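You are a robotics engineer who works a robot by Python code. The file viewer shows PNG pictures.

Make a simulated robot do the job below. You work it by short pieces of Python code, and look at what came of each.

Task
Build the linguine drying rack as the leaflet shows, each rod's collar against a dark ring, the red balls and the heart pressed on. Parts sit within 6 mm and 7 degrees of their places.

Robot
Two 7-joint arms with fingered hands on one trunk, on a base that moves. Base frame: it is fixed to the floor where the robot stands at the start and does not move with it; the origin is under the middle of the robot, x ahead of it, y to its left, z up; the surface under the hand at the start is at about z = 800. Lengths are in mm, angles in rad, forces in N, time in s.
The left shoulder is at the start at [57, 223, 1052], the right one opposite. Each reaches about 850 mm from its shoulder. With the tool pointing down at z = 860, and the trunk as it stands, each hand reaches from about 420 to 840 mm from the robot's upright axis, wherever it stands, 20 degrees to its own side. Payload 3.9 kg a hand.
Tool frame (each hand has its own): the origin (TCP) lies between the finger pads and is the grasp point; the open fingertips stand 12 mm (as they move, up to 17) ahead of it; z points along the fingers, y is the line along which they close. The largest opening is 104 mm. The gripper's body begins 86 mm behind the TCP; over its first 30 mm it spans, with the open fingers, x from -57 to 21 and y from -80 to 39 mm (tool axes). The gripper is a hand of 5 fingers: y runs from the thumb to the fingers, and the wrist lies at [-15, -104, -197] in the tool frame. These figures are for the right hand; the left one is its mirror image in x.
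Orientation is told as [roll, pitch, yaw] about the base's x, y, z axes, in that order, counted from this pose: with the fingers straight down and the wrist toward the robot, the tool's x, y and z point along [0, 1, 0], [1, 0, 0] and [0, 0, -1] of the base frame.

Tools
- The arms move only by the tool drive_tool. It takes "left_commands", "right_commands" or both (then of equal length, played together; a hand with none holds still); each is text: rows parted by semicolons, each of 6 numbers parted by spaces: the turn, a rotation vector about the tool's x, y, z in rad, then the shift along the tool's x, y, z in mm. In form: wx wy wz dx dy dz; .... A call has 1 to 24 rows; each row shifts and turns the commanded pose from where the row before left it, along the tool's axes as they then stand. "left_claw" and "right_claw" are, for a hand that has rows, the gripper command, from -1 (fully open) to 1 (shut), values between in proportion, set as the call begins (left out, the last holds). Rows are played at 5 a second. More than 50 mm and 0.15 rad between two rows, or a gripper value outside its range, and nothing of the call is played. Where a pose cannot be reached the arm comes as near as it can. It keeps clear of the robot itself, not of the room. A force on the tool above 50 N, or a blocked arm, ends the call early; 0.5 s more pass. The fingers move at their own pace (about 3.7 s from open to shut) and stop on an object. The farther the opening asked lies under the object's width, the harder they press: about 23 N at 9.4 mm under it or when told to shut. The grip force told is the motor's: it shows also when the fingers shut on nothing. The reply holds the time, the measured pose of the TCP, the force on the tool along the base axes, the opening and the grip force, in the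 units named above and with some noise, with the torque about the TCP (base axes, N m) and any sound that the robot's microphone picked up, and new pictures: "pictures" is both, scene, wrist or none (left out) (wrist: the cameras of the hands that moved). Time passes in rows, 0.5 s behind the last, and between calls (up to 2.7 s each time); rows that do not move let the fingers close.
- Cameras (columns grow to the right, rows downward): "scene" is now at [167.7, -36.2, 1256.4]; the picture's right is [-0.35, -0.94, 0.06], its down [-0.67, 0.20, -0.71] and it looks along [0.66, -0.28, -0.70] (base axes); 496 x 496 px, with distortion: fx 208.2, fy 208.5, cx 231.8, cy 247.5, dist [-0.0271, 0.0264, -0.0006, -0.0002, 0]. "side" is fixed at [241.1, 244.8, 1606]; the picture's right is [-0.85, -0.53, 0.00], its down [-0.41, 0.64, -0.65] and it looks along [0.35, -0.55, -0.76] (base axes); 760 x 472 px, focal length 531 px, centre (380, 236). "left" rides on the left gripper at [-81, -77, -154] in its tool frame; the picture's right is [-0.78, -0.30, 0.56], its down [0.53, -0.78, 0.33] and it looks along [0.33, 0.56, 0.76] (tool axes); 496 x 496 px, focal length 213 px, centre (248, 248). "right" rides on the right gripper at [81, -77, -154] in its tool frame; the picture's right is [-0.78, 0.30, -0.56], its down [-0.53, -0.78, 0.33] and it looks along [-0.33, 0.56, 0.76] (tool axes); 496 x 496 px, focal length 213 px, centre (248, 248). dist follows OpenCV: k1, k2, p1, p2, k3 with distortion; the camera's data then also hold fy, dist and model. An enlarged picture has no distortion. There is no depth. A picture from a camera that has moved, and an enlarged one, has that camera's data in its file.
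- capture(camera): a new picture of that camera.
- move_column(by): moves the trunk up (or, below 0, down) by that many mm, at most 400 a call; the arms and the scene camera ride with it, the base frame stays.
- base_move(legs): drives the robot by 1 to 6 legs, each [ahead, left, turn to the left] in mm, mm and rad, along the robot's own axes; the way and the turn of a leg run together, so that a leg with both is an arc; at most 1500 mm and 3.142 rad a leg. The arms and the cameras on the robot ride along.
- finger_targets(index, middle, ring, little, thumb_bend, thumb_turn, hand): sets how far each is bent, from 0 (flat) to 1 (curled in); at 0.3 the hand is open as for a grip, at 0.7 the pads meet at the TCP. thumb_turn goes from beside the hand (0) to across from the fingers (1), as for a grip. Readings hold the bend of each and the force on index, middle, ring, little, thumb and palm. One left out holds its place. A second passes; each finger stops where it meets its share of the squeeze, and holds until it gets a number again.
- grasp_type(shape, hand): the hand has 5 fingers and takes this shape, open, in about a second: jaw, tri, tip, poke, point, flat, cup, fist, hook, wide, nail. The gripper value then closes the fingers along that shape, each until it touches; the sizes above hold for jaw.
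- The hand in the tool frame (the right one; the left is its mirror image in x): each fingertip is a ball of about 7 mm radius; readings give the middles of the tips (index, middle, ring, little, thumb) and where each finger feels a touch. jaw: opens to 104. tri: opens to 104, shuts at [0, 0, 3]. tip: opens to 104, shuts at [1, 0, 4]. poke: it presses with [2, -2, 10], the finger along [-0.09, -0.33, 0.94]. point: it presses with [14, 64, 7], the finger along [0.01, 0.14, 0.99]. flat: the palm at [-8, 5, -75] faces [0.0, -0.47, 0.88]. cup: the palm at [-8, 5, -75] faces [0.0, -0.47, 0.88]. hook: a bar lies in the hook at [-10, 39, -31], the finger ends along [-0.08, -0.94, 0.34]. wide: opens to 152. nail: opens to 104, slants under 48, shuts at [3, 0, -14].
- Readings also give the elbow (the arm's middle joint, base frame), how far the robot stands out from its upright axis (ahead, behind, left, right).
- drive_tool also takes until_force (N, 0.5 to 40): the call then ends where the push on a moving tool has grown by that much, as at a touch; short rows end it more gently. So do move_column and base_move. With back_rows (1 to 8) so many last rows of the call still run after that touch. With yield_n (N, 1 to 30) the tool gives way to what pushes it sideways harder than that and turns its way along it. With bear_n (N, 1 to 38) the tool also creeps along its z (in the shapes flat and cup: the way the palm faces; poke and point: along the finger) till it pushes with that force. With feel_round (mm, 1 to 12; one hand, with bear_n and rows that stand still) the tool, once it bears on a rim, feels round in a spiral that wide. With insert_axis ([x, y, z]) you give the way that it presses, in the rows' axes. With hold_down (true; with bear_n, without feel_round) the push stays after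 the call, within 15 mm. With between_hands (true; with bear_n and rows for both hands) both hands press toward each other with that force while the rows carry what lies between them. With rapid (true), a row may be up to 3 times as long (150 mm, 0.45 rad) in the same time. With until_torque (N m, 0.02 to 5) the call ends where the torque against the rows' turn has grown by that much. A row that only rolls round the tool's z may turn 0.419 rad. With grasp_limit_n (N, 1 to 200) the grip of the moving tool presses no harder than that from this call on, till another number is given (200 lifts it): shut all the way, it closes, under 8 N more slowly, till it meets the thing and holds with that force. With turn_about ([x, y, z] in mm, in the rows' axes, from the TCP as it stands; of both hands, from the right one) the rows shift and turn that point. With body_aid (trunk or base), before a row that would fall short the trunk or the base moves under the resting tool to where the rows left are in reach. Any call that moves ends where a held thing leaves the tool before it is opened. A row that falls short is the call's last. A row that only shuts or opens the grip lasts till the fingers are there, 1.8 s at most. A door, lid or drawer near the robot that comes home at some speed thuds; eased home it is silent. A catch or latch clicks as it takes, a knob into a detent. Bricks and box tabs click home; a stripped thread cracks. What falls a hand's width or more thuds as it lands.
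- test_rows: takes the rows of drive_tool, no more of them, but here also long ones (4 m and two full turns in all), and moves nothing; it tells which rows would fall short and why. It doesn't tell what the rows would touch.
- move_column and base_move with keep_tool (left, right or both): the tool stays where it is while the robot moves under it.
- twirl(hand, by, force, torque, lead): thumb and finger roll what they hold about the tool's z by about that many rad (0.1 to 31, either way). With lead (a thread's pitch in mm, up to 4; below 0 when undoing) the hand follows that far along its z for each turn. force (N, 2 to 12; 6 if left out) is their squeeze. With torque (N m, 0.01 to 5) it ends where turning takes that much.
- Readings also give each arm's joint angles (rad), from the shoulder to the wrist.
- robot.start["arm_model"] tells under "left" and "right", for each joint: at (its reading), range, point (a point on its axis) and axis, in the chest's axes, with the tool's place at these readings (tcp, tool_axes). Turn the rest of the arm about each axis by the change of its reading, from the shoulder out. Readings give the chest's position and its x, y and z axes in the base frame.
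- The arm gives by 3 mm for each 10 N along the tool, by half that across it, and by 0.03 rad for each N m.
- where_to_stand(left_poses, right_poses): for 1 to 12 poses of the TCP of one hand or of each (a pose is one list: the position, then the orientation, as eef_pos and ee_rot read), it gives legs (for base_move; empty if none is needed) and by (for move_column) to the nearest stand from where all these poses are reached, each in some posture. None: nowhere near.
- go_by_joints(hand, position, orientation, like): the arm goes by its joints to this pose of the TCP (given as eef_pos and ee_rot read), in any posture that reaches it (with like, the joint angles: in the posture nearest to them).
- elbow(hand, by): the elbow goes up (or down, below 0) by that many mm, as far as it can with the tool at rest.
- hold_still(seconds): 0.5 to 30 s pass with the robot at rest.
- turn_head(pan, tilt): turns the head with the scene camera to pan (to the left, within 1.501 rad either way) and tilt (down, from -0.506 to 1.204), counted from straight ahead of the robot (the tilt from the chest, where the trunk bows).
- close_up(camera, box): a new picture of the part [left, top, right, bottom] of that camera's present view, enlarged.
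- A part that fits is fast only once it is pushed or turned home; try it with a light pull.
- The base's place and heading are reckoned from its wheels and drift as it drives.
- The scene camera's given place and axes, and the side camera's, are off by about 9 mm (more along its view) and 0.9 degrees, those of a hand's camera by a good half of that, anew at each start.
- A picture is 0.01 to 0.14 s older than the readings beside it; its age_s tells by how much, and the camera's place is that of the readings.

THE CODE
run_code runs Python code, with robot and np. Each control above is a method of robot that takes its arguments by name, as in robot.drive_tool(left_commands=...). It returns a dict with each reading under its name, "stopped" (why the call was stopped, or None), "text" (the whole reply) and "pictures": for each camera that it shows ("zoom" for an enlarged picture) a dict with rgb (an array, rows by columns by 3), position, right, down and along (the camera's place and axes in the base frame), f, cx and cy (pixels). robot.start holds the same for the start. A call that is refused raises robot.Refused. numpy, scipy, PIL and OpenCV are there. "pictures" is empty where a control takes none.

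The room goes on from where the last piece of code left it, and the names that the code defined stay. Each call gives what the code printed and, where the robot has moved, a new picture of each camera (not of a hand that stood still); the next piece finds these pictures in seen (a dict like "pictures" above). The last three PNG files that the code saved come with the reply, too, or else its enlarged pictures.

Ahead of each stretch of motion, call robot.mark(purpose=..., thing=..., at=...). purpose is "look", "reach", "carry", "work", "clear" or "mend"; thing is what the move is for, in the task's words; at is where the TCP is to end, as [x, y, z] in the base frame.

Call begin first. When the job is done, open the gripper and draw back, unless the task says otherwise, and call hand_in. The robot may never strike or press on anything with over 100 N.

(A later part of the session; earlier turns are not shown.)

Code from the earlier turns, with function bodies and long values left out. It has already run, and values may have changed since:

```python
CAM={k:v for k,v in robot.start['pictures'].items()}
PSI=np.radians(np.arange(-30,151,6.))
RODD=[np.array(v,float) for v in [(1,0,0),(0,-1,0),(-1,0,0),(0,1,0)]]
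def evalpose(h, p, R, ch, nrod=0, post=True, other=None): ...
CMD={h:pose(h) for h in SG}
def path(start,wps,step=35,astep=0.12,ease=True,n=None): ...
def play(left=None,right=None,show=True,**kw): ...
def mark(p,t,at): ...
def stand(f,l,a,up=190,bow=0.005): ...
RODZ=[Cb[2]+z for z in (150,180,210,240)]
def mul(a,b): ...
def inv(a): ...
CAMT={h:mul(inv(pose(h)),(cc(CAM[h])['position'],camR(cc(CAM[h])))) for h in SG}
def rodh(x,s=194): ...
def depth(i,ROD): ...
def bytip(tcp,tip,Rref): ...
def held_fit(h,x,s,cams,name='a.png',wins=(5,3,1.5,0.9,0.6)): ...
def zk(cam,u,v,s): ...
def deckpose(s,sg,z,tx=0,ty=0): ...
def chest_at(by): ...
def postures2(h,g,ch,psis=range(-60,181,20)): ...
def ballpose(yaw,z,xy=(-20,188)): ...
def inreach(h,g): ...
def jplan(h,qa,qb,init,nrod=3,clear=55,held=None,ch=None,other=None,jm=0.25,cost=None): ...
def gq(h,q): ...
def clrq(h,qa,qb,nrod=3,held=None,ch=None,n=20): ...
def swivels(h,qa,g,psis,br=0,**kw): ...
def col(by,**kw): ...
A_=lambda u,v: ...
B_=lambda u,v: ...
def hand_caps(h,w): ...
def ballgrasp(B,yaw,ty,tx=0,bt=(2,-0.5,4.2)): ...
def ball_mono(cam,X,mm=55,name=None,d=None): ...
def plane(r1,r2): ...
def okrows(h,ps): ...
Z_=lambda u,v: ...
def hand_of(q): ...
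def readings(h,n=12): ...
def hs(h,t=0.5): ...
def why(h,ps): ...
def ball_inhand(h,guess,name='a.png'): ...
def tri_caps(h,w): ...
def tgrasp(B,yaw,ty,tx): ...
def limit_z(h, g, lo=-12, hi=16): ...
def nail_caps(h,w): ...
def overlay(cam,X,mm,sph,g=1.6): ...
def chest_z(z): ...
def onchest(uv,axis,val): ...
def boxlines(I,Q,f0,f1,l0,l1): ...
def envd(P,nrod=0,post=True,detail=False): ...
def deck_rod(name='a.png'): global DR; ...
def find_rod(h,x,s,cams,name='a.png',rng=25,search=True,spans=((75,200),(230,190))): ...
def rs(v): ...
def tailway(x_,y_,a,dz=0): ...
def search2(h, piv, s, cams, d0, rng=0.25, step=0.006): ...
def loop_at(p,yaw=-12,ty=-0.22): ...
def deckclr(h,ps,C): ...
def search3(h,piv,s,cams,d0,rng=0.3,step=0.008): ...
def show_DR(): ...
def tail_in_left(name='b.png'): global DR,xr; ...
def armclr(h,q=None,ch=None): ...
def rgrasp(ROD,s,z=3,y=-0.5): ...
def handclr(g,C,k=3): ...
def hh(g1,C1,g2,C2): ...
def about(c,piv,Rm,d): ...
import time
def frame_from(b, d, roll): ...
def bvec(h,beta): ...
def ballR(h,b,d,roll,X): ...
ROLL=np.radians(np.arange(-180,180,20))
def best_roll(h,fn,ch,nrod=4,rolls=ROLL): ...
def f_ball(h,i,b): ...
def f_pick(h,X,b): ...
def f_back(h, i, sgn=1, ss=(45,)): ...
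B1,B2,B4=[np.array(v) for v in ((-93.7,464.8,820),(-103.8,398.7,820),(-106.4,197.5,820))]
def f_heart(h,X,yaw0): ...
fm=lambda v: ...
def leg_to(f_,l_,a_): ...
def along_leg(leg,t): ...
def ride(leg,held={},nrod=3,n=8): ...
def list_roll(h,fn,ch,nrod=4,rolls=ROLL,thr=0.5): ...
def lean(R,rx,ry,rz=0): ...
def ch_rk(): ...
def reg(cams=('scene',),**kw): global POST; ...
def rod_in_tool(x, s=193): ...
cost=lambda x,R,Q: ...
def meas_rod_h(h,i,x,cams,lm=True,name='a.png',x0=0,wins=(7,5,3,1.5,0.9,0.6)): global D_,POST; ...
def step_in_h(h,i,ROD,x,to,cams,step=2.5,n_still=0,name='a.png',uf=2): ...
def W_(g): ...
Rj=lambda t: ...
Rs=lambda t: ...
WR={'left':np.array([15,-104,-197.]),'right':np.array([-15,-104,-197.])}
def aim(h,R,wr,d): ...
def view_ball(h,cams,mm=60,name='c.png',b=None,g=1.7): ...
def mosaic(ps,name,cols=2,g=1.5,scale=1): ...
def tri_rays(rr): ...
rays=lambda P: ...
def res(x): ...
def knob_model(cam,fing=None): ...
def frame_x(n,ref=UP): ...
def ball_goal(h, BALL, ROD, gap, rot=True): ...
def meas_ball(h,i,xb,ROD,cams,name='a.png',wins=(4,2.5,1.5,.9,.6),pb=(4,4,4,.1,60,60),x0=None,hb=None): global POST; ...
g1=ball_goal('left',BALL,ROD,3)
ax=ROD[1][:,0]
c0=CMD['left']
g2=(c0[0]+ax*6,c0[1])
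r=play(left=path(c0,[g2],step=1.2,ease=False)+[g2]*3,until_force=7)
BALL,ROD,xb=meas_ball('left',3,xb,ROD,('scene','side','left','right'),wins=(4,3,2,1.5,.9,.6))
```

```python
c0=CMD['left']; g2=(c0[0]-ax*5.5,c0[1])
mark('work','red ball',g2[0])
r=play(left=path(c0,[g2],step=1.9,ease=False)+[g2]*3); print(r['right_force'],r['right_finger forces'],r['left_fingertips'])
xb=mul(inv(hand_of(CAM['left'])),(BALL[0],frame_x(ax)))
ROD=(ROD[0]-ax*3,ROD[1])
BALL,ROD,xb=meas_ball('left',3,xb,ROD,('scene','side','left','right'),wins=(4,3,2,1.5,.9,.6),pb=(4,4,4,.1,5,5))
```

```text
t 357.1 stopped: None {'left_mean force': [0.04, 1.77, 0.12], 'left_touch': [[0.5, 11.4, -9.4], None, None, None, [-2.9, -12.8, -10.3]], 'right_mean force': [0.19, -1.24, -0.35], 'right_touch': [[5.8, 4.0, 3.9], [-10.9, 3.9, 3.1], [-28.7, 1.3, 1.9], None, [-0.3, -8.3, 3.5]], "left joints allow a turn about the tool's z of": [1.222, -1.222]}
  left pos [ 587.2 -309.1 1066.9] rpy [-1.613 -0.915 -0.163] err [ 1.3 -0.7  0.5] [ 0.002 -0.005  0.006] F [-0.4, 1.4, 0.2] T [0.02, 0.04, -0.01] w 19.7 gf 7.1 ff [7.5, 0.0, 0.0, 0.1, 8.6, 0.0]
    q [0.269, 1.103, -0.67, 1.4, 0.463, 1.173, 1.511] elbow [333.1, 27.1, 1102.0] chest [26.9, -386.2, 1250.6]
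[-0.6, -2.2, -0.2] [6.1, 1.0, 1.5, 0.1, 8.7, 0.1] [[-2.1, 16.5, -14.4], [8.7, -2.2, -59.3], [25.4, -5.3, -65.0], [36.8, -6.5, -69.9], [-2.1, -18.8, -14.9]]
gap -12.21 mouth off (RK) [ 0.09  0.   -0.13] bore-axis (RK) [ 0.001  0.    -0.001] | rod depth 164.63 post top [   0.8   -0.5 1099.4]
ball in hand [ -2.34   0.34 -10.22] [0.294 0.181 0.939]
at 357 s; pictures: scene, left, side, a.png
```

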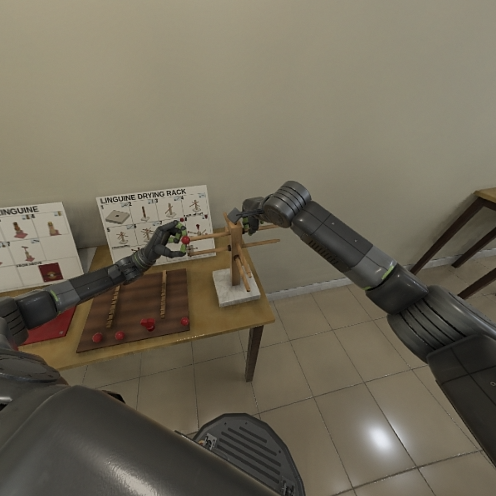

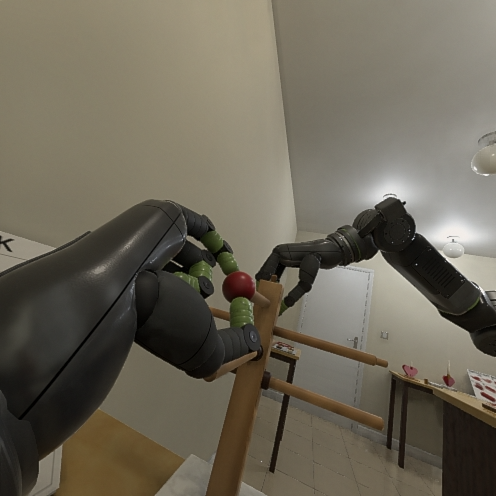

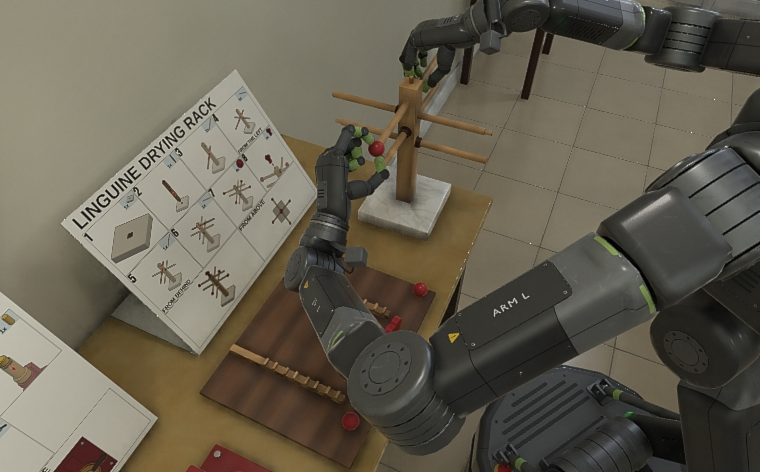

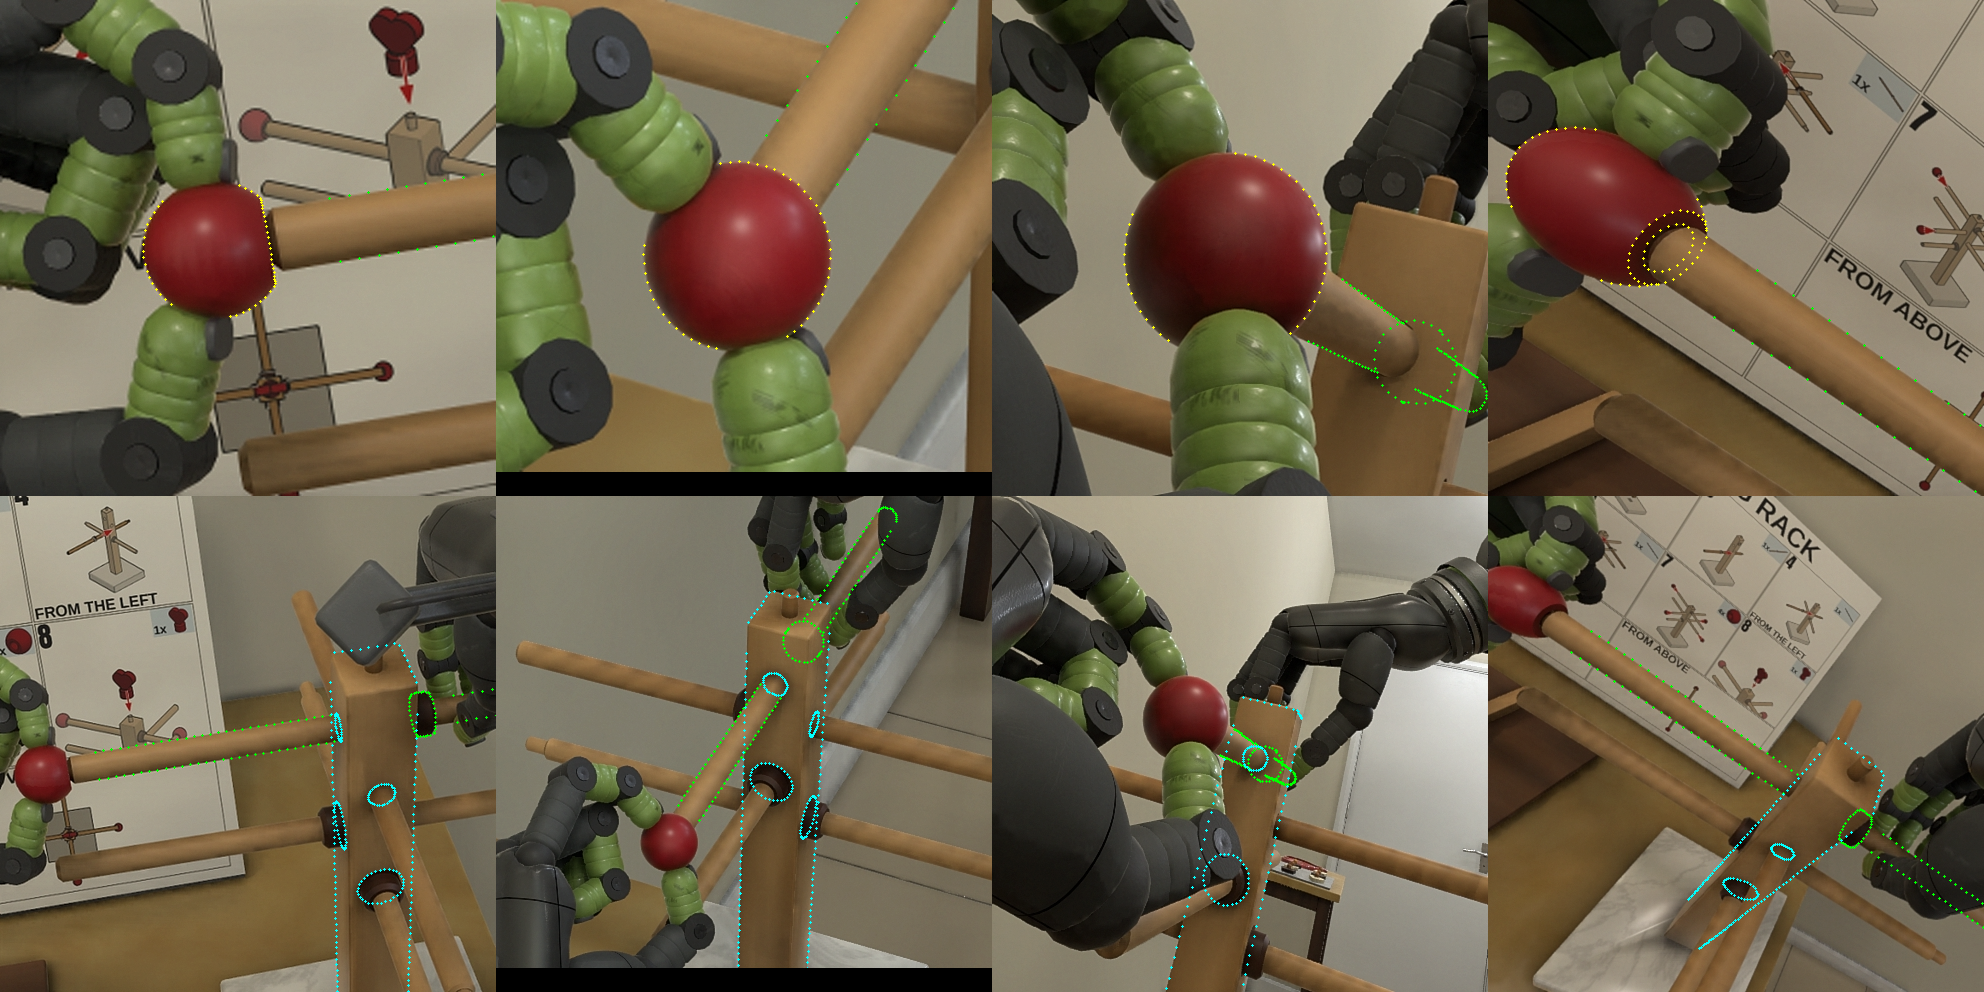

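```python
c0=CMD['left']; g2=(c0[0]-ax*5.0,c0[1])
r=play(left=path(c0,[g2],step=1.7,ease=False)+[g2]*3); print(r['right_force'],r['right_finger forces'],r['left_fingertips'])
ROD=(ROD[0]-ax*2.5,ROD[1])
BALL,ROD,xb=meas_ball('left',3,xb,ROD,('scene','side','left','right'),wins=(4,3,2,1.5,.9,.6),pb=(4,4,4,.1,5,5))
```

```text
t 358.8 stopped: None {'left_mean force': [0.51, -4.26, -0.06], 'left_touch': [[1.3, 11.8, -8.8], None, None, None, [1.2, -11.6, -8.8]], 'right_mean force': [-0.59, 1.19, 0.13], 'right_touch': [[6.0, 3.7, 4.0], [-11.3, 2.5, 3.9], [-27.1, 2.0, 1.9], None, [0.8, -8.5, 3.1]], "left joints allow a turn about the tool's z of": [1.047, -1.222]}
  left pos [ 584.9 -305.  1067.4] rpy [-1.615 -0.918 -0.159] err [-0.2 -1.6  1. ] [ 0.    -0.008  0.008] F [-0.1, -2.6, 0.6] T [-0.07, 0.02, -0.01] w 18.8 gf 7.7 ff [6.0, 0.0, 0.0, 0.0, 5.7, 0.0]
    q [0.258, 1.11, -0.667, 1.398, 0.468, 1.185, 1.511] elbow [332.8, 30.6, 1103.1] chest [26.7, -386.5, 1250.1]
[-0.3, 1.9, -0.9] [6.3, 1.5, 1.5, 0.1, 9.3, 0.1] [[-3.6, 17.7, -13.0], [8.7, -2.2, -59.3], [25.4, -5.3, -65.0], [36.8, -6.5, -69.9], [-0.5, -17.8, -15.0]]
gap -12.17 mouth off (RK) [ 0.06  0.   -0.05] bore-axis (RK) [ 0.003  0.    -0.005] | rod depth 166.74 post top [   0.8   -0.4 1099.4]
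ball in hand [-1.08  0.47 -8.03] [0.295 0.18  0.938]
at 359 s; pictures: scene, left, side, a.png
```

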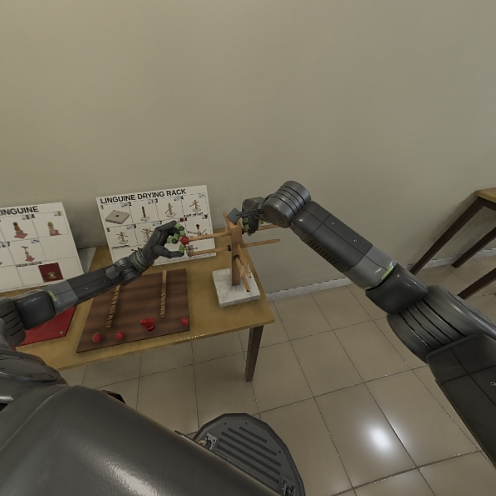

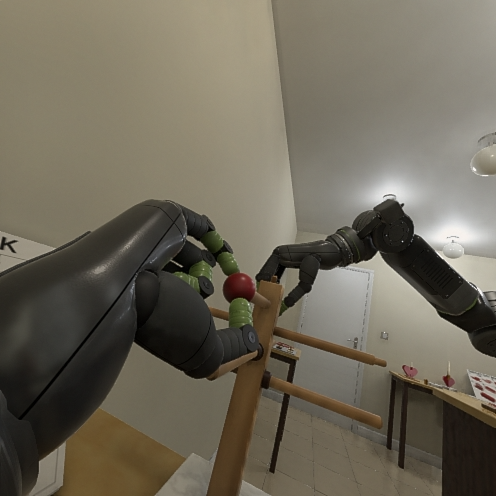

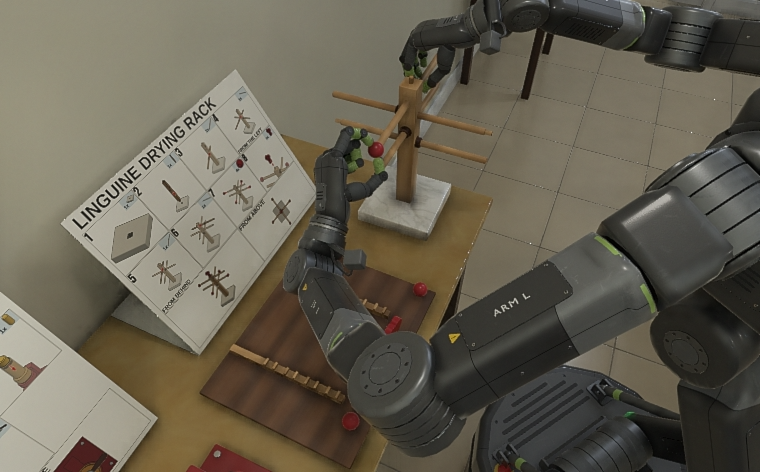

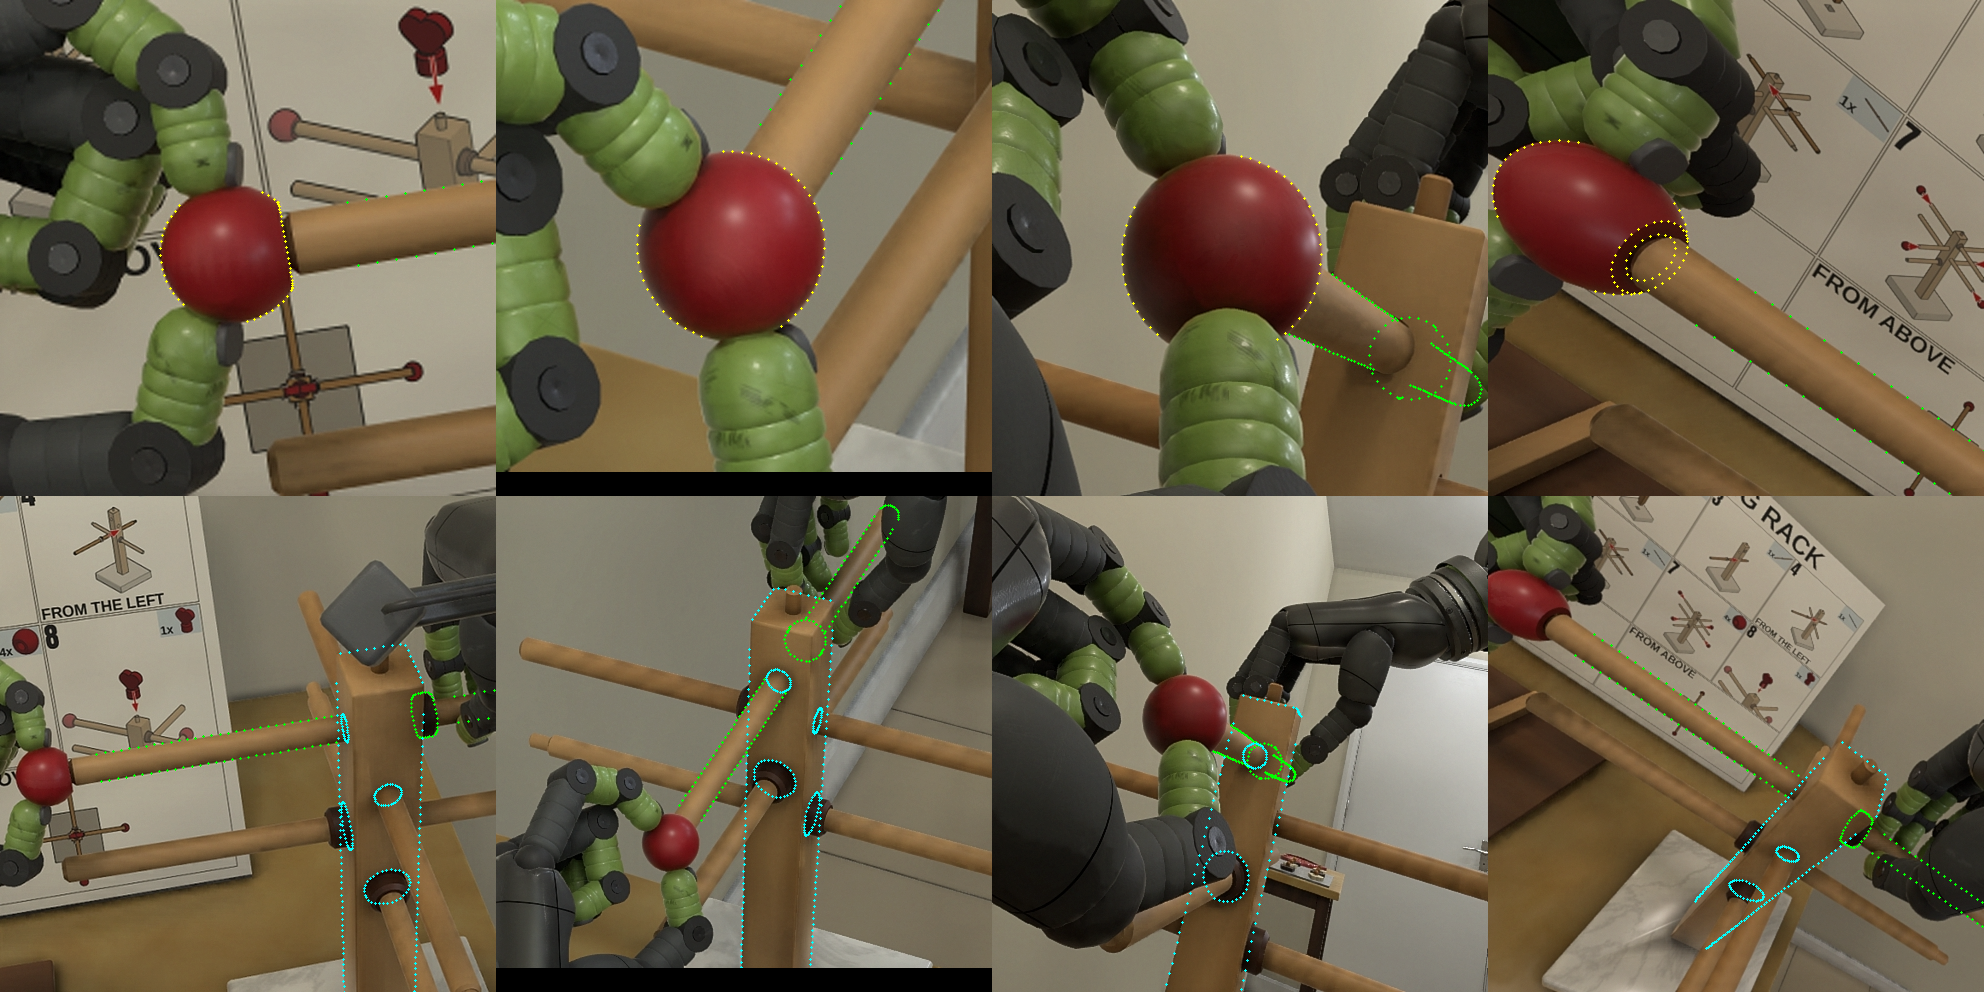

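```python
chN=ch_rk()
for be in (-0.3,0,0.4,0.8):
    print('=== beta',be,'pick'); list_roll('left',f_pick('left',B1,bvec('left',be)),chN,thr=1.0,rolls=np.radians(np.arange(-180,180,30)))
    print('--- D'); list_roll('left',lambda ro:[ballR('left',bvec('left',be),-RODD[2],ro,RODD[2]*a+[0,0,RODZ[2]]) for a in (190,150)],chN,thr=0.7,rolls=np.radians(np.arange(-180,180,30)))
```

```text
1.1   1.58 -1.59  1.54  0.22]
-120 cam [  8. 443. 952.] wrist [ -57.  366. 1006.] y [-0.5   0.87  0.  ]
     br 1 1.6 psi [ 96. 126.] [ 0.39  1.44 -1.09  1.77 -1.91  1.56 -0.02]
-90 cam [-17. 395. 952.] wrist [-111.  361. 1006.] y [0. 1. 0.]
     br 0 1.4 psi [ 90. 108.] [-0.5   1.28 -0.15  1.96  0.74 -1.67  2.71]
     br 1 1.6 psi [ 90. 126.] [-0.42  1.37 -0.29  1.96 -2.34  1.61 -0.36]
-60 cam [-62. 366. 952.] wrist [-161.  384. 1006.] y [0.5  0.87 0.  ]
     br 0 1.6 psi [ 18. 114.] [-0.65  0.66  0.35  2.08  0.09 -1.62  1.73]
-30 cam [-116.  363.  952.] wrist [-193.  428. 1006.] y [0.87 0.5  0.  ]
     br 0 1.6 psi [30. 84.] [-0.73  0.42  0.57  2.12  0.12 -1.21  1.03]
0 cam [-164.  388.  952.] wrist [-198.  482. 1006.] y [1. 0. 0.]
     br 0 1.6 psi [24. 78.] [-0.69  0.28  0.78  2.05  0.56 -1.    0.14]
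     br 1 1.3 psi [72. 78.] [-0.93  0.54  0.64  2.05 -2.64  0.81 -2.59]
30 cam [-193.  433.  952.] wrist [-175.  532. 1006.] y [ 0.87 -0.5   0.  ]
     br 0 1.6 psi [-12.  78.] [-0.45  0.21  1.02  1.89  0.94 -1.3  -0.76]
     br 1 1.6 psi [-12.  78.] [-0.45  0.21  1.02  1.89 -2.2   1.3   2.38]
60 cam [-195.  487.  952.] wrist [-130.  564. 1006.] y [ 0.5  -0.87  0.  ]
     br 0 1.6 psi [18. 84.] [-0.59  0.49  0.89  1.7   1.33 -1.33 -1.16]
     br 1 1.6 psi [18. 84.] [-0.59  0.49  0.89  1.7  -1.81  1.33  1.98]
90 cam [-171.  535.  952.] wrist [ -76.  569. 1006.] y [ 0. -1.  0.]
     br 0 1.5 psi [42. 96.] [-0.68  0.79  0.69  1.52  1.64 -1.38 -1.59]
     br 1 1.5 psi [42. 96.] [-0.68  0.79  0.69  1.52 -1.5   1.38  1.55]
120 cam [-125.  564.  952.] wrist [ -26.  546. 1006.] y [-0.5  -0.87  0.  ]
     br 0 1.6 psi [ 60. 114.] [-0.67  1.08  0.41  1.4   1.85 -1.44 -2.01]
     br 1 1.6 psi [ 60. 114.] [-0.67  1.08  0.41  1.4  -1.3   1.44  1.13]
150 cam [-72. 566. 952.] wrist [   5.  502. 1006.] y [-0.87 -0.5   0.  ]
     br 0 1.6 psi [ 78. 132.] [-0.45  1.34 -0.08  1.36  1.95 -1.45 -2.4 ]
     br 1 1.6 psi [ 78. 132.] [-0.45  1.34 -0.08  1.36 -1.19  1.45  0.74]
--- D
-180 cam [-322.   77. 1110.] wrist [-376.  -18. 1144.] y [ 0.  0. -1.]
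     br 0 1.4 psi [126. 138.] [ 1.95 -0.12 -2.23  2.1   1.24 -1.67 -0.31]
     br 1 1.0 psi [126. 126.] [ 1.88 -0.07 -2.18  2.1  -1.96  1.75  2.8 ]
-150 cam [-322.   32. 1139.] wrist [-376.  -67. 1121.] y [ 0.    0.5  -0.87]
     br 0 0.9 psi [132. 132.] [ 1.88 -0.21 -2.25  1.89  1.49 -1.8  -0.78]
     br 1 0.9 psi [132. 132.] [ 1.88 -0.21 -2.25  1.89 -1.65  1.8   2.36]
0 cam [-322.  -77.  970.] wrist [-376.   18.  936.] y [0. 0. 1.]
     br 0 0.9 psi [30. 30.] [ 0.29  0.25 -1.25  1.76 -1.9  -1.79  1.35]
     br 1 0.9 psi [30. 30.] [ 0.29  0.25 -1.25  1.76  1.24  1.79 -1.79]
30 cam [-322.  -32.  941.] wrist [-376.   67.  959.] y [ 0.   -0.5   0.87]
     br 0 0.9 psi [42. 48.] [ 0.49  0.43 -1.53  1.97 -1.63 -1.75  0.84]
     br 1 0.9 psi [42. 48.] [ 0.49  0.43 -1.53  1.97  1.51  1.75 -2.3 ]
150 cam [-322.  102. 1062.] wrist [-376.   37. 1139.] y [ 0.   -0.5  -0.87]
     br 0 1.1 psi [126. 132.] [ 1.95 -0.06 -2.28  2.28  0.87 -1.7   0.21]
=== beta 0.4 pick
-120 cam [ 47. 465. 911.] wrist [  7. 403. 998.] y [-0.5   0.87  0.  ]
     br 0 1.5 psi [102. 126.] [ 0.56  1.38 -1.21  1.48  1.54 -1.65  2.65]
     br 1 1.5 psi [102. 126.] [ 0.56  1.38 -1.21  1.48 -1.6   1.65 -0.49]
-90 cam [ 29. 395. 911.] wrist [-38. 361. 998.] y [0. 1. 0.]
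     br 0 1.5 psi [102. 126.] [ 0.62  1.39 -1.32  1.69  1.22 -1.65  2.44]
     br 1 1.5 psi [102. 126.] [ 0.62  1.39 -1.32  1.69 -1.92  1.65 -0.7 ]
-60 cam [-23. 343. 911.] wrist [-97. 347. 998.] y [0.5  0.87 0.  ]
     br 0 1.5 psi [  6. 126.] [-0.06  1.37 -0.65  1.9   0.77 -1.68  2.14]
     br 1 1.5 psi [  6. 126.] [-0.06  1.37 -0.65  1.9  -2.37  1.68 -1.  ]
-30 cam [-93. 324. 911.] wrist [-156.  364.  998.] y [0.87 0.5  0.  ]
     br 0 1.1 psi [ 18. 126.] [-0.62  0.78  0.21  2.06  0.04 -1.64  1.23]
0 cam [-164.  343.  911.] wrist [-198.  409.  998.] y [1. 0. 0.]
     br 0 1.5 psi [30. 90.] [-0.72  0.43  0.49  2.13 -0.02 -1.16  0.48]
30 cam [-215.  394.  911.] wrist [-212.  468.  998.] y [ 0.87 -0.5   0.  ]
     br 0 1.5 psi [36. 78.] [-0.77  0.3   0.7   2.08  0.5  -0.83 -0.38]
     br 1 1.4 psi [36. 60.] [-0.64  0.18  0.79  2.08 -2.6   0.93  2.55]
60 cam [-235.  464.  911.] wrist [-194.  527.  998.] y [ 0.5  -0.87  0.  ]
     br 0 1.5 psi [12. 78.] [-0.61  0.23  0.93  1.93  1.1  -1.1  -1.38]
     br 1 1.5 psi [12. 78.] [-0.61  0.23  0.93  1.93 -2.04  1.1   1.77]
90 cam [-216.  535.  911.] wrist [-150.  569.  998.] y [ 0. -1.  0.]
     br 0 1.5 psi [18. 84.] [-0.62  0.43  0.92  1.72  1.43 -1.33 -1.88]
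     br 1 1.5 psi [18. 84.] [-0.62  0.43  0.92  1.72 -1.71  1.33  1.27]
120 cam [-165.  587.  911.] wrist [-90. 583. 998.] y [-0.5  -0.87  0.  ]
     br 0 1.4 psi [42. 90.] [-0.64  0.7   0.76  1.51  1.65 -1.51 -2.29]
     br 1 1.4 psi [42. 90.] [-0.64  0.7   0.76  1.51 -1.49  1.51  0.85]
--- D
-180 cam [-281.  122. 1110.] wrist [-368.   56. 1144.] y [ 0.  0. -1.]
     br 0 0.8 psi [114. 138.] [ 1.89  0.05 -2.25  2.35  0.81 -1.69 -0.49]
     br 1 0.8 psi [114. 138.] [ 1.89  0.05 -2.25  2.35 -2.33  1.69  2.65]
-150 cam [-281.   71. 1162.] wrist [-368.   -3. 1158.] y [ 0.    0.5  -0.87]
     br 0 1.6 psi [120. 138.] [ 1.99 -0.06 -2.22  2.16  1.29 -1.59 -0.96]
     br 1 1.6 psi [120. 138.] [ 1.99 -0.06 -2.22  2.16 -1.85  1.59  2.18]
-120 cam [-281.    1. 1181.] wrist [-368.  -62. 1140.] y [ 0.    0.87 -0.5 ]
     br 0 1.2 psi [132. 132.] [ 1.92 -0.17 -2.22  1.93  1.59 -1.77 -1.44]
     br 1 1.2 psi [132. 132.] [ 1.92 -0.17 -2.22  1.93 -1.55  1.77  1.71]
30 cam [-281.  -71.  918.] wrist [-368.    3.  922.] y [ 0.   -0.5   0.87]
     br 0 1.1 psi [30. 30.] [ 0.3   0.22 -1.24  1.67 -1.98 -1.74  0.75]
     br 1 1.1 psi [30. 30.] [ 0.3   0.22 -1.24  1.67  1.16  1.74 -2.4 ]
60 cam [-281.   -1.  899.] wrist [-368.   62.  939.] y [ 0.   -0.87  0.5 ]
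     br 0 1.2 psi [42. 54.] [ 0.47  0.42 -1.51  1.89 -1.69 -1.65  0.26]
     br 1 0.9 psi [30. 30.] [ 0.21  0.37 -1.21  1.89  1.28  1.4  -2.83]
=== beta 0.8 pick
0 cam [-164.  317.  857.] wrist [-198.  344.  962.] y [1. 0. 0.]
     br 0 1.1 psi [ 24. 132.] [-0.64  0.81  0.01  2.07 -0.31 -1.56  0.84]
     br 1 1.1 psi [48. 54.] [-0.59  0.46  0.22  2.07  2.66  1.42 -2.64]
30 cam [-228.  371.  857.] wrist [-244.  412.  962.] y [ 0.87 -0.5   0.  ]
     br 0 1.1 psi [ 42. 150.] [-0.86  0.41  0.39  2.12 -0.37 -0.79  0.22]
60 cam [-257.  451.  857.] wrist [-251.  494.  962.] y [ 0.5  -0.87  0.  ]
     br 0 1.1 psi [48. 78.] [-0.83  0.2   0.72  2.    1.01 -0.48 -1.49]
     br 1 1.1 psi [48. 78.] [-0.83  0.2   0.72  2.   -2.13  0.48  1.65]
90 cam [-242.  535.  857.] wrist [-215.  569.  962.] y [ 0. -1.  0.]
     br 0 1.2 psi [ 6. 78.] [-0.52  0.14  1.08  1.77  1.45 -1.26 -2.34]
     br 1 1.2 psi [ 6. 78.] [-0.52  0.14  1.08  1.77 -1.69  1.26  0.8 ]
120 cam [-187.  600.  857.] wrist [-147.  615.  962.] y [-0.5  -0.87  0.  ]
     br 0 1.2 psi [36. 78.] [-0.63  0.5   0.89  1.48  1.78 -1.46 -2.7 ]
     br 1 1.2 psi [36. 90.] [-0.69  0.55  0.84  1.48 -1.28  1.39  0.42]
--- D
-150 cam [-227.   93. 1175.] wrist [-332.   53. 1190.] y [ 0.    0.5  -0.87]
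     br 0 0.8 psi [ 96. 138.] [ 1.93  0.27 -2.12  2.36  1.04 -1.48 -1.33]
     br 1 0.8 psi [ 96. 138.] [ 1.93  0.27 -2.12  2.36 -2.1   1.48  1.82]
-120 cam [-227.   14. 1203.] wrist [-332.  -30. 1197.] y [ 0.    0.87 -0.5 ]
     br 0 1.7 psi [114. 144.] [ 2.06  0.03 -2.17  2.08  1.6  -1.48 -1.76]
     br 1 1.7 psi [114. 144.] [ 2.06  0.03 -2.17  2.08 -1.54  1.48  1.38]
-90 cam [-227.  -70. 1188.] wrist [-332. -104. 1161.] y [0. 1. 0.]
     br 0 1.1 psi [138. 138.] [ 1.99 -0.19 -2.26  1.76  1.9  -1.75 -2.18]
     br 1 1.1 psi [138. 138.] [ 1.99 -0.19 -2.26  1.76 -1.24  1.75  0.96]
60 cam [-227.  -14.  876.] wrist [-332.   30.  883.] y [ 0.   -0.87  0.5 ]
     br 0 1.1 psi [30. 54.] [ 0.36  0.32 -1.32  1.59 -2.06 -1.64  0.26]
     br 1 1.0 psi [30. 30.] [ 0.22  0.27 -1.12  1.59  0.94  1.51 -2.8 ]
90 cam [-227.   70.  892.] wrist [-332.  104.  919.] y [ 0. -1.  0.]
     br 0 1.3 psi [36. 84.] [ 0.5   0.58 -1.57  1.9  -1.73 -1.43 -0.19]
at 359 s; pictures: none, as the robot has not moved
```

```python
R30=np.radians(np.arange(-180,180,30))
def list_roll(h,fn,ch,nrod=4,rolls=ROLL,thr=0.5,brs=(0,1)):
    for ro in rolls:
        gs=fn(ro); ev=[evalpose(h,*g,ch,nrod) for g in gs]; sc=np.min([e[0] for e in ev],0)
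        if sc[list(brs)].max()<thr: continue
        g=gs[0]; s='%d cam %s wr %s y %s'%(round(np.degrees(ro)),(g[0]+g[1]@CAMT[h][0]).round().astype(int),(g[0]+g[1]@WR[h]).round().astype(int),g[1][:,1].round(1))
        for br in brs:
            ok=np.where(sc[br]>min(1,sc[br].max()-0.05))[0]
            if sc[br].max()>thr: k=ok[len(ok)//2]; s+=' | b%d %.1f psi %s %s'%(br,sc[br].max(),np.degrees(PSI[ok[[0,-1]]]).round().astype(int),ev[0][1][br,k].round(1))
        print(s)
fD=lambda h,be:lambda ro:[ballR(h,bvec(h,be),-RODD[2],ro,RODD[2]*a+[0,0,RODZ[2]]) for a in (190,150)]
for be in (-0.3,0,0.4):
    print('=== beta',be,'pick'); list_roll('right',f_pick('right',B4,bvec('right',be)),chN,thr=0.5,rolls=R30,brs=(0,))
    print('--- D'); list_roll('right',fD('right',be),chN,thr=1,rolls=R30,brs=(0,))
print('back 3, front part')
for sg in (1,-1): print(sg); list_roll('left',f_back('left',2,sg,(-85,)),chN,thr=0.8,rolls=R30)
```

```text
=== beta -0.3 pick
0 cam [-190  235  984] wr [-210  126  992] y [1. 0. 0.] | b0 0.6 psi [48 66] [ 0.9 -0.3 -1.6  1.1  0.4 -0.8  1.2]
--- D
-180 cam [-354  -38 1123] wr [-362   72 1144] y [ 0.  0. -1.] | b0 1.1 psi [ 36 126] [ 1.4  0.  -1.8  2.1  0.4 -1.7 -1.3]
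-150 cam [-354  -75 1093] wr [-362   10 1166] y [ 0.   0.5 -0.9] | b0 1.5 psi [ 30 144] [ 1.4  0.2 -1.8  2.2  0.4 -1.3 -1. ]
-120 cam [-354  -91 1049] wr [-362  -54 1154] y [ 0.   0.9 -0.5] | b0 1.5 psi [ 24 132] [ 1.2  0.5 -1.6  2.2  0.5 -0.9 -1. ]
-90 cam [-354  -84 1002] wr [-362 -104 1112] y [0. 1. 0.] | b0 1.6 psi [ 18 126] [ 1.   0.6 -1.4  2.1  0.5 -0.4 -0.8]
-60 cam [-354  -53  965] wr [-362 -126 1050] y [0.  0.9 0.5] | b0 1.6 psi [ 18 120] [ 0.9  0.6 -1.4  2.  -1.9 -0.1  1.8]
-30 cam [-354   -9  948] wr [-362 -114  986] y [0.  0.5 0.9] | b0 1.6 psi [ 12 114] [ 0.8  0.6 -1.5  1.9 -2.1 -0.6  2.3]
0 cam [-354   38  956] wr [-362  -72  936] y [0. 0. 1.] | b0 1.6 psi [ 54 114] [ 0.9  0.4 -1.9  1.7 -1.8 -1.2  2.5]
=== beta 0 pick
--- D
-180 cam [-336  -85 1123] wr [-376   18 1144] y [ 0.  0. -1.] | b0 1.4 psi [ 30 138] [ 1.3  0.2 -1.8  2.2  0.3 -1.4 -1.6]
-150 cam [-336 -115 1070] wr [-376  -37 1139] y [ 0.   0.5 -0.9] | b0 1.3 psi [ 24 132] [ 1.2  0.4 -1.6  2.2  0.3 -1.  -1.4]
-120 cam [-336 -115 1008] wr [-376  -81 1107] y [ 0.   0.9 -0.5] | b0 1.6 psi [ 18 126] [ 1.   0.6 -1.5  2.2  0.3 -0.5 -1.2]
-90 cam [-336  -84  955] wr [-376 -104 1057] y [0. 1. 0.] | b0 1.6 psi [ 18 120] [ 0.9  0.6 -1.5  2.1 -0.7 -0.2  0.1]
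-60 cam [-336  -30  925] wr [-376  -99 1003] y [0.  0.9 0.5] | b0 1.6 psi [ 12 114] [ 0.9  0.6 -1.7  2.  -1.8 -0.6  1.5]
-30 cam [-336   32  925] wr [-376  -67  959] y [0.  0.5 0.9] | b0 1.6 psi [ 36 114] [ 0.9  0.5 -1.8  1.9 -1.7 -1.   1.8]
0 cam [-336   85  956] wr [-376  -18  936] y [0. 0. 1.] | b0 1.6 psi [ 30 102] [ 0.7  0.4 -1.7  1.8 -1.7 -1.2  2.1]
30 cam [-336  115 1010] wr [-376   37  941] y [ 0.  -0.5  0.9] | b0 1.4 psi [36 78] [ 0.7  0.2 -1.8  1.8 -1.5 -1.5  2.4]
=== beta 0.4 pick
--- D
-180 cam [-291 -135 1123] wr [-368  -56 1144] y [ 0.  0. -1.] | b0 1.4 psi [ 48 132] [ 1.4  0.5 -1.8  2.2  0.4 -0.9 -2. ]
-150 cam [-291 -159 1045] wr [-368 -101 1102] y [ 0.   0.5 -0.9] | b0 1.6 psi [ 42 120] [ 1.2  0.6 -1.7  2.2  0.3 -0.4 -1.7]
-120 cam [-291 -140  965] wr [-368 -118 1043] y [ 0.   0.9 -0.5] | b0 1.6 psi [ 72 120] [ 1.3  0.6 -1.9  2.  -1.4 -0.4  0.3]
-90 cam [-291  -84  905] wr [-368 -104  984] y [0. 1. 0.] | b0 1.6 psi [ 24 114] [ 0.9  0.6 -1.7  1.9 -2.  -0.6  1.1]
-60 cam [-291   -5  881] wr [-368  -62  939] y [0.  0.9 0.5] | b0 1.6 psi [ 42 108] [ 0.9  0.4 -1.8  1.8 -1.9 -1.   1.3]
-30 cam [-291   75  900] wr [-368   -3  922] y [0.  0.5 0.9] | b0 1.6 psi [ 30 102] [ 0.7  0.3 -1.8  1.7 -1.8 -1.3  1.5]
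0 cam [-291  135  956] wr [-368   56  936] y [0. 0. 1.] | b0 1.3 psi [42 72] [ 0.7  0.2 -1.8  1.7 -1.5 -1.6  1.7]
120 cam [-291    5 1198] wr [-368   62 1140] y [ 0.  -0.9 -0.5] | b0 1.2 psi [ 96 126] [ 1.7 -0.1 -2.1  2.2  0.6 -1.6 -2.2]
150 cam [-291  -75 1180] wr [-368    3 1158] y [ 0.  -0.5 -0.9] | b0 1.4 psi [ 60 144] [ 1.6  0.2 -1.9  2.2  0.5 -1.3 -2.1]
back 3, front part
1
-150 cam [-165  -89 1172] wr [ -70 -119 1228] y [ 0.  -0.5 -0.9] | b0 1.2 psi [108 132] [ 1.8  0.2 -2.1  1.2  1.9 -1.7 -0.1]
-120 cam [-165  -11 1199] wr [ -70   -8 1262] y [ 0.  -0.9 -0.5] | b0 1.4 psi [ 66 126] [ 1.7  0.6 -1.7  1.6  1.7 -1.4  0. ]
-90 cam [-165   70 1183] wr [ -70  104 1237] y [ 0. -1.  0.] | b0 1.0 psi [ 30 120] [ 1.3  0.9 -1.2  1.9  1.4 -1.1 -0. ] | b1 0.8 psi [24 24] [ 0.7  0.4 -0.2  1.9 -2.2  1.8  2.8]
-60 cam [-165  132 1129] wr [ -70  189 1158] y [ 0.  -0.9  0.5] | b0 1.1 psi [ -6 102] [ 0.4  0.8 -0.3  2.   1.4 -1.  -0.4] | b1 1.1 psi [ -6 108] [ 0.4  0.9 -0.4  2.  -1.7  0.9  2.7]
-30 cam [-165  159 1051] wr [ -70  223 1048] y [ 0.  -0.5  0.9] | b0 0.9 psi [ 0 96] [ 0.1  0.5 -0.   1.9  2.  -0.8 -1.2] | b1 0.9 psi [  0 120] [ 0.1  0.9 -0.3  1.9 -0.6  0.5  1.5]
0 cam [-165  143  970] wr [-70 197 936] y [0. 0. 1.] | b0 1.1 psi [ 6 78] [ 0.1  0.2  0.1  1.6  2.5 -1.1 -1.9] | b1 1.1 psi [  6 126] [ 0.3  0.8 -0.7  1.6  0.3  1.   0.6]
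-1
90 cam [  -5  -70 1183] wr [-100 -104 1237] y [0. 1. 0.] | b1 1.3 psi [132 132] [ 2.   0.2 -2.3  1.3 -1.   1.7 -0.1]
120 cam [  -5   11 1199] wr [-100    8 1262] y [ 0.   0.9 -0.5] | b1 2.1 psi [ 84 126] [ 1.9  0.6 -1.9  1.8 -1.3  1.5  0.1]
150 cam [  -5   89 1172] wr [-100  119 1228] y [ 0.   0.5 -0.9] | b1 2.1 psi [ 48 114] [ 1.4  1.  -1.4  2.  -1.7  1.2  0.1]
at 359 s; pictures: none, as the robot has not moved
```

```python
fB=lambda h,i,be,aa:lambda ro:[ballR(h,bvec(h,be),-RODD[i],ro,RODD[i]*a+[0,0,RODZ[i]]) for a in aa]
def chain(h,X,i,ch,aa,bes):
    o=[]
    for be in bes:
        p=best_roll(h,f_pick(h,X,bvec(h,be)),ch,4,R30); q=best_roll(h,fB(h,i,be,aa),ch,4,R30); o.append((round(min(p[0],q[0]),1),be,p[1],q[1]))
    return max(o,key=lambda v:v[0]-0.3*abs(v[1]))
t=time.time()
for f_ in (-420,-470,-520):
    for l_ in (-100,-30,40,110):
        for a_ in (0.4,0.6,0.8):
            ch=stand(f_,l_,a_)
            E=chain('right',B2,0,ch,(130,90),(0.4,0.8,1.0))
            if E[0]<0.5: continue
            print((f_,l_,a_),'E',E,'E4',chain('right',B4,0,ch,(185,150),(0.8,1.0)),'C',chain('right',B4,1,ch,(190,150),(0,0.4)),'Dl',chain('left',B1,2,ch,(190,150),(0,0.4,0.8)),'b1',fm(best_roll('left',f_back('left',0,1,(180,)),ch,4,R30)),'b2',fm(best_roll('left',f_back('left',1,1,(120,)),ch,4,R30)))
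print(time.time()-t)
```

```text
(-420, -100, 0.8) E (np.float64(0.8), 1.0, -120, 30) E4 (np.float64(0.6), 1.0, -90, 60) C (np.float64(1.1), 0, 30, -150) Dl (np.float64(1.1), 0.4, -60, 120) b1 2.1(150,0,42) b2 1.0(0,0,42)
(-420, -30, 0.6) E (np.float64(0.7), 1.0, -120, 30) E4 (np.float64(0.6), 1.0, -90, 60) C (np.float64(1.2), 0, 0, -150) Dl (np.float64(0.8), 0.8, 90, 120) b1 2.1(150,0,36) b2 1.2(-120,0,60)
(-420, -30, 0.8) E (np.float64(0.9), 1.0, -90, 30) E4 (np.float64(0.6), 1.0, -60, 60) C (np.float64(1.4), 0, 60, 30) Dl (np.float64(0.7), 0.8, 60, 150) b1 2.1(150,0,48) b2 1.0(0,0,36)
(-420, 40, 0.4) E (np.float64(0.7), 1.0, -120, 120) E4 (np.float64(-9.0), 0.8, -90, -180) C (np.float64(1.1), 0, 0, -150) Dl (np.float64(-0.4), 0.8, 90, 150) b1 2.1(150,0,30) b2 1.2(-120,0,66)
(-420, 40, 0.6) E (np.float64(1.0), 1.0, -90, 30) E4 (np.float64(0.6), 1.0, -90, 60) C (np.float64(1.4), 0, 60, 30) Dl (np.float64(-0.1), 0.8, 90, 150) b1 2.0(-150,1,54) b2 1.0(0,0,36)
(-420, 40, 0.8) E (np.float64(1.0), 1.0, -90, 30) E4 (np.float64(0.6), 1.0, -30, 60) C (np.float64(1.3), 0, 60, 30) Dl (np.float64(-0.5), 0.8, 90, 150) b1 1.6(-180,0,42) b2 1.0(0,0,48)
(-420, 110, 0.4) E (np.float64(0.9), 1.0, -90, 150) E4 (np.float64(-9.0), 0.8, -30, -180) C (np.float64(1.3), 0, 90, -150) Dl (np.float64(-1.0), 0.8, 90, -120) b1 1.7(-180,0,36) b2 1.2(-120,0,90)
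(-420, 110, 0.6) E (np.float64(0.9), 1.0, -60, 150) E4 (np.float64(0.5), 1.0, 0, 90) C (np.float64(1.2), 0, 60, 30) Dl (np.float64(-1.1), 0.8, 90, 150) b1 1.2(-180,0,36) b2 1.0(0,0,54)
(-420, 110, 0.8) E (np.float64(1.0), 1.0, -60, 150) E4 (np.float64(0.5), 1.0, 0, 60) C (np.float64(1.1), 0, 60, 60) Dl (np.float64(-1.2), 0.8, 90, 150) b1 0.8(-180,0,36) b2 0.9(-60,0,48)
(-470, -100, 0.8) E (np.float64(0.7), 1.0, -120, 120) E4 (np.float64(-9.0), 0.8, -60, -180) C (np.float64(1.6), 0, 30, -150) Dl (np.float64(1.5), 0.4, 0, 90) b1 2.1(150,0,48) b2 1.0(0,0,54)
(-470, -30, 0.6) E (np.float64(0.7), 1.0, -120, 120) E4 (np.float64(-9.0), 0.8, -60, -180) C (np.float64(1.4), 0, 30, -150) Dl (np.float64(1.1), 0.8, 60, 120) b1 2.1(150,0,42) b2 1.0(0,0,30)
(-470, -30, 0.8) E (np.float64(1.0), 1.0, -90, 150) E4 (np.float64(0.6), 1.0, -90, 90) C (np.float64(1.5), 0, 60, -150) Dl (np.float64(1.1), 0.8, 60, 150) b1 2.1(150,0,54) b2 1.0(0,0,48)
(-470, 40, 0.6) E (np.float64(0.7), 1.0, -90, 120) E4 (np.float64(-9.0), 0.8, -60, -180) C (np.float64(1.5), 0, 90, -150) Dl (np.float64(1.0), 0.8, 90, 150) b1 2.1(150,0,48) b2 1.0(0,0,48)
(-470, 40, 0.8) E (np.float64(1.0), 1.0, -90, 150) E4 (np.float64(0.6), 1.0, -90, 90) C (np.float64(1.4), 0, 60, 30) Dl (np.float64(0.7), 0.8, 60, 150) b1 2.1(150,1,66) b2 1.0(0,0,66)
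(-470, 110, 0.6) E (np.float64(1.0), 1.0, -90, 150) E4 (np.float64(-9.0), 0.8, -90, -180) C (np.float64(1.3), 0, 90, 30) Dl (np.float64(-0.0), 0.8, 90, 150) b1 2.1(150,1,66) b2 1.0(0,0,66)
(-470, 110, 0.8) E (np.float64(1.0), 1.0, -60, 150) E4 (np.float64(0.6), 1.0, -60, 90) C (np.float64(1.2), 0, 60, 60) Dl (np.float64(-0.3), 0.8, 90, 150) b1 1.6(150,0,66) b2 0.6(-30,0,48)
(-520, 40, 0.8) E (np.float64(0.7), 1.0, -90, 120) E4 (np.float64(-9.0), 0.8, -90, -180) C (np.float64(1.6), 0, 90, 30) Dl (np.float64(1.1), 0.8, 60, 150) b1 1.6(-180,0,72) b2 0.9(-60,0,72)
(-520, 110, 0.8) E (np.float64(1.0), 1.0, -90, 150) E4 (np.float64(-9.0), 0.8, -90, -180) C (np.float64(1.6), 0, 0, 60) Dl (np.float64(0.6), 0.8, 60, 150) b1 0.9(150,0,60) b2 0.5(-30,0,54)
4.601927042007446
at 359 s; pictures: none, as the robot has not moved
```

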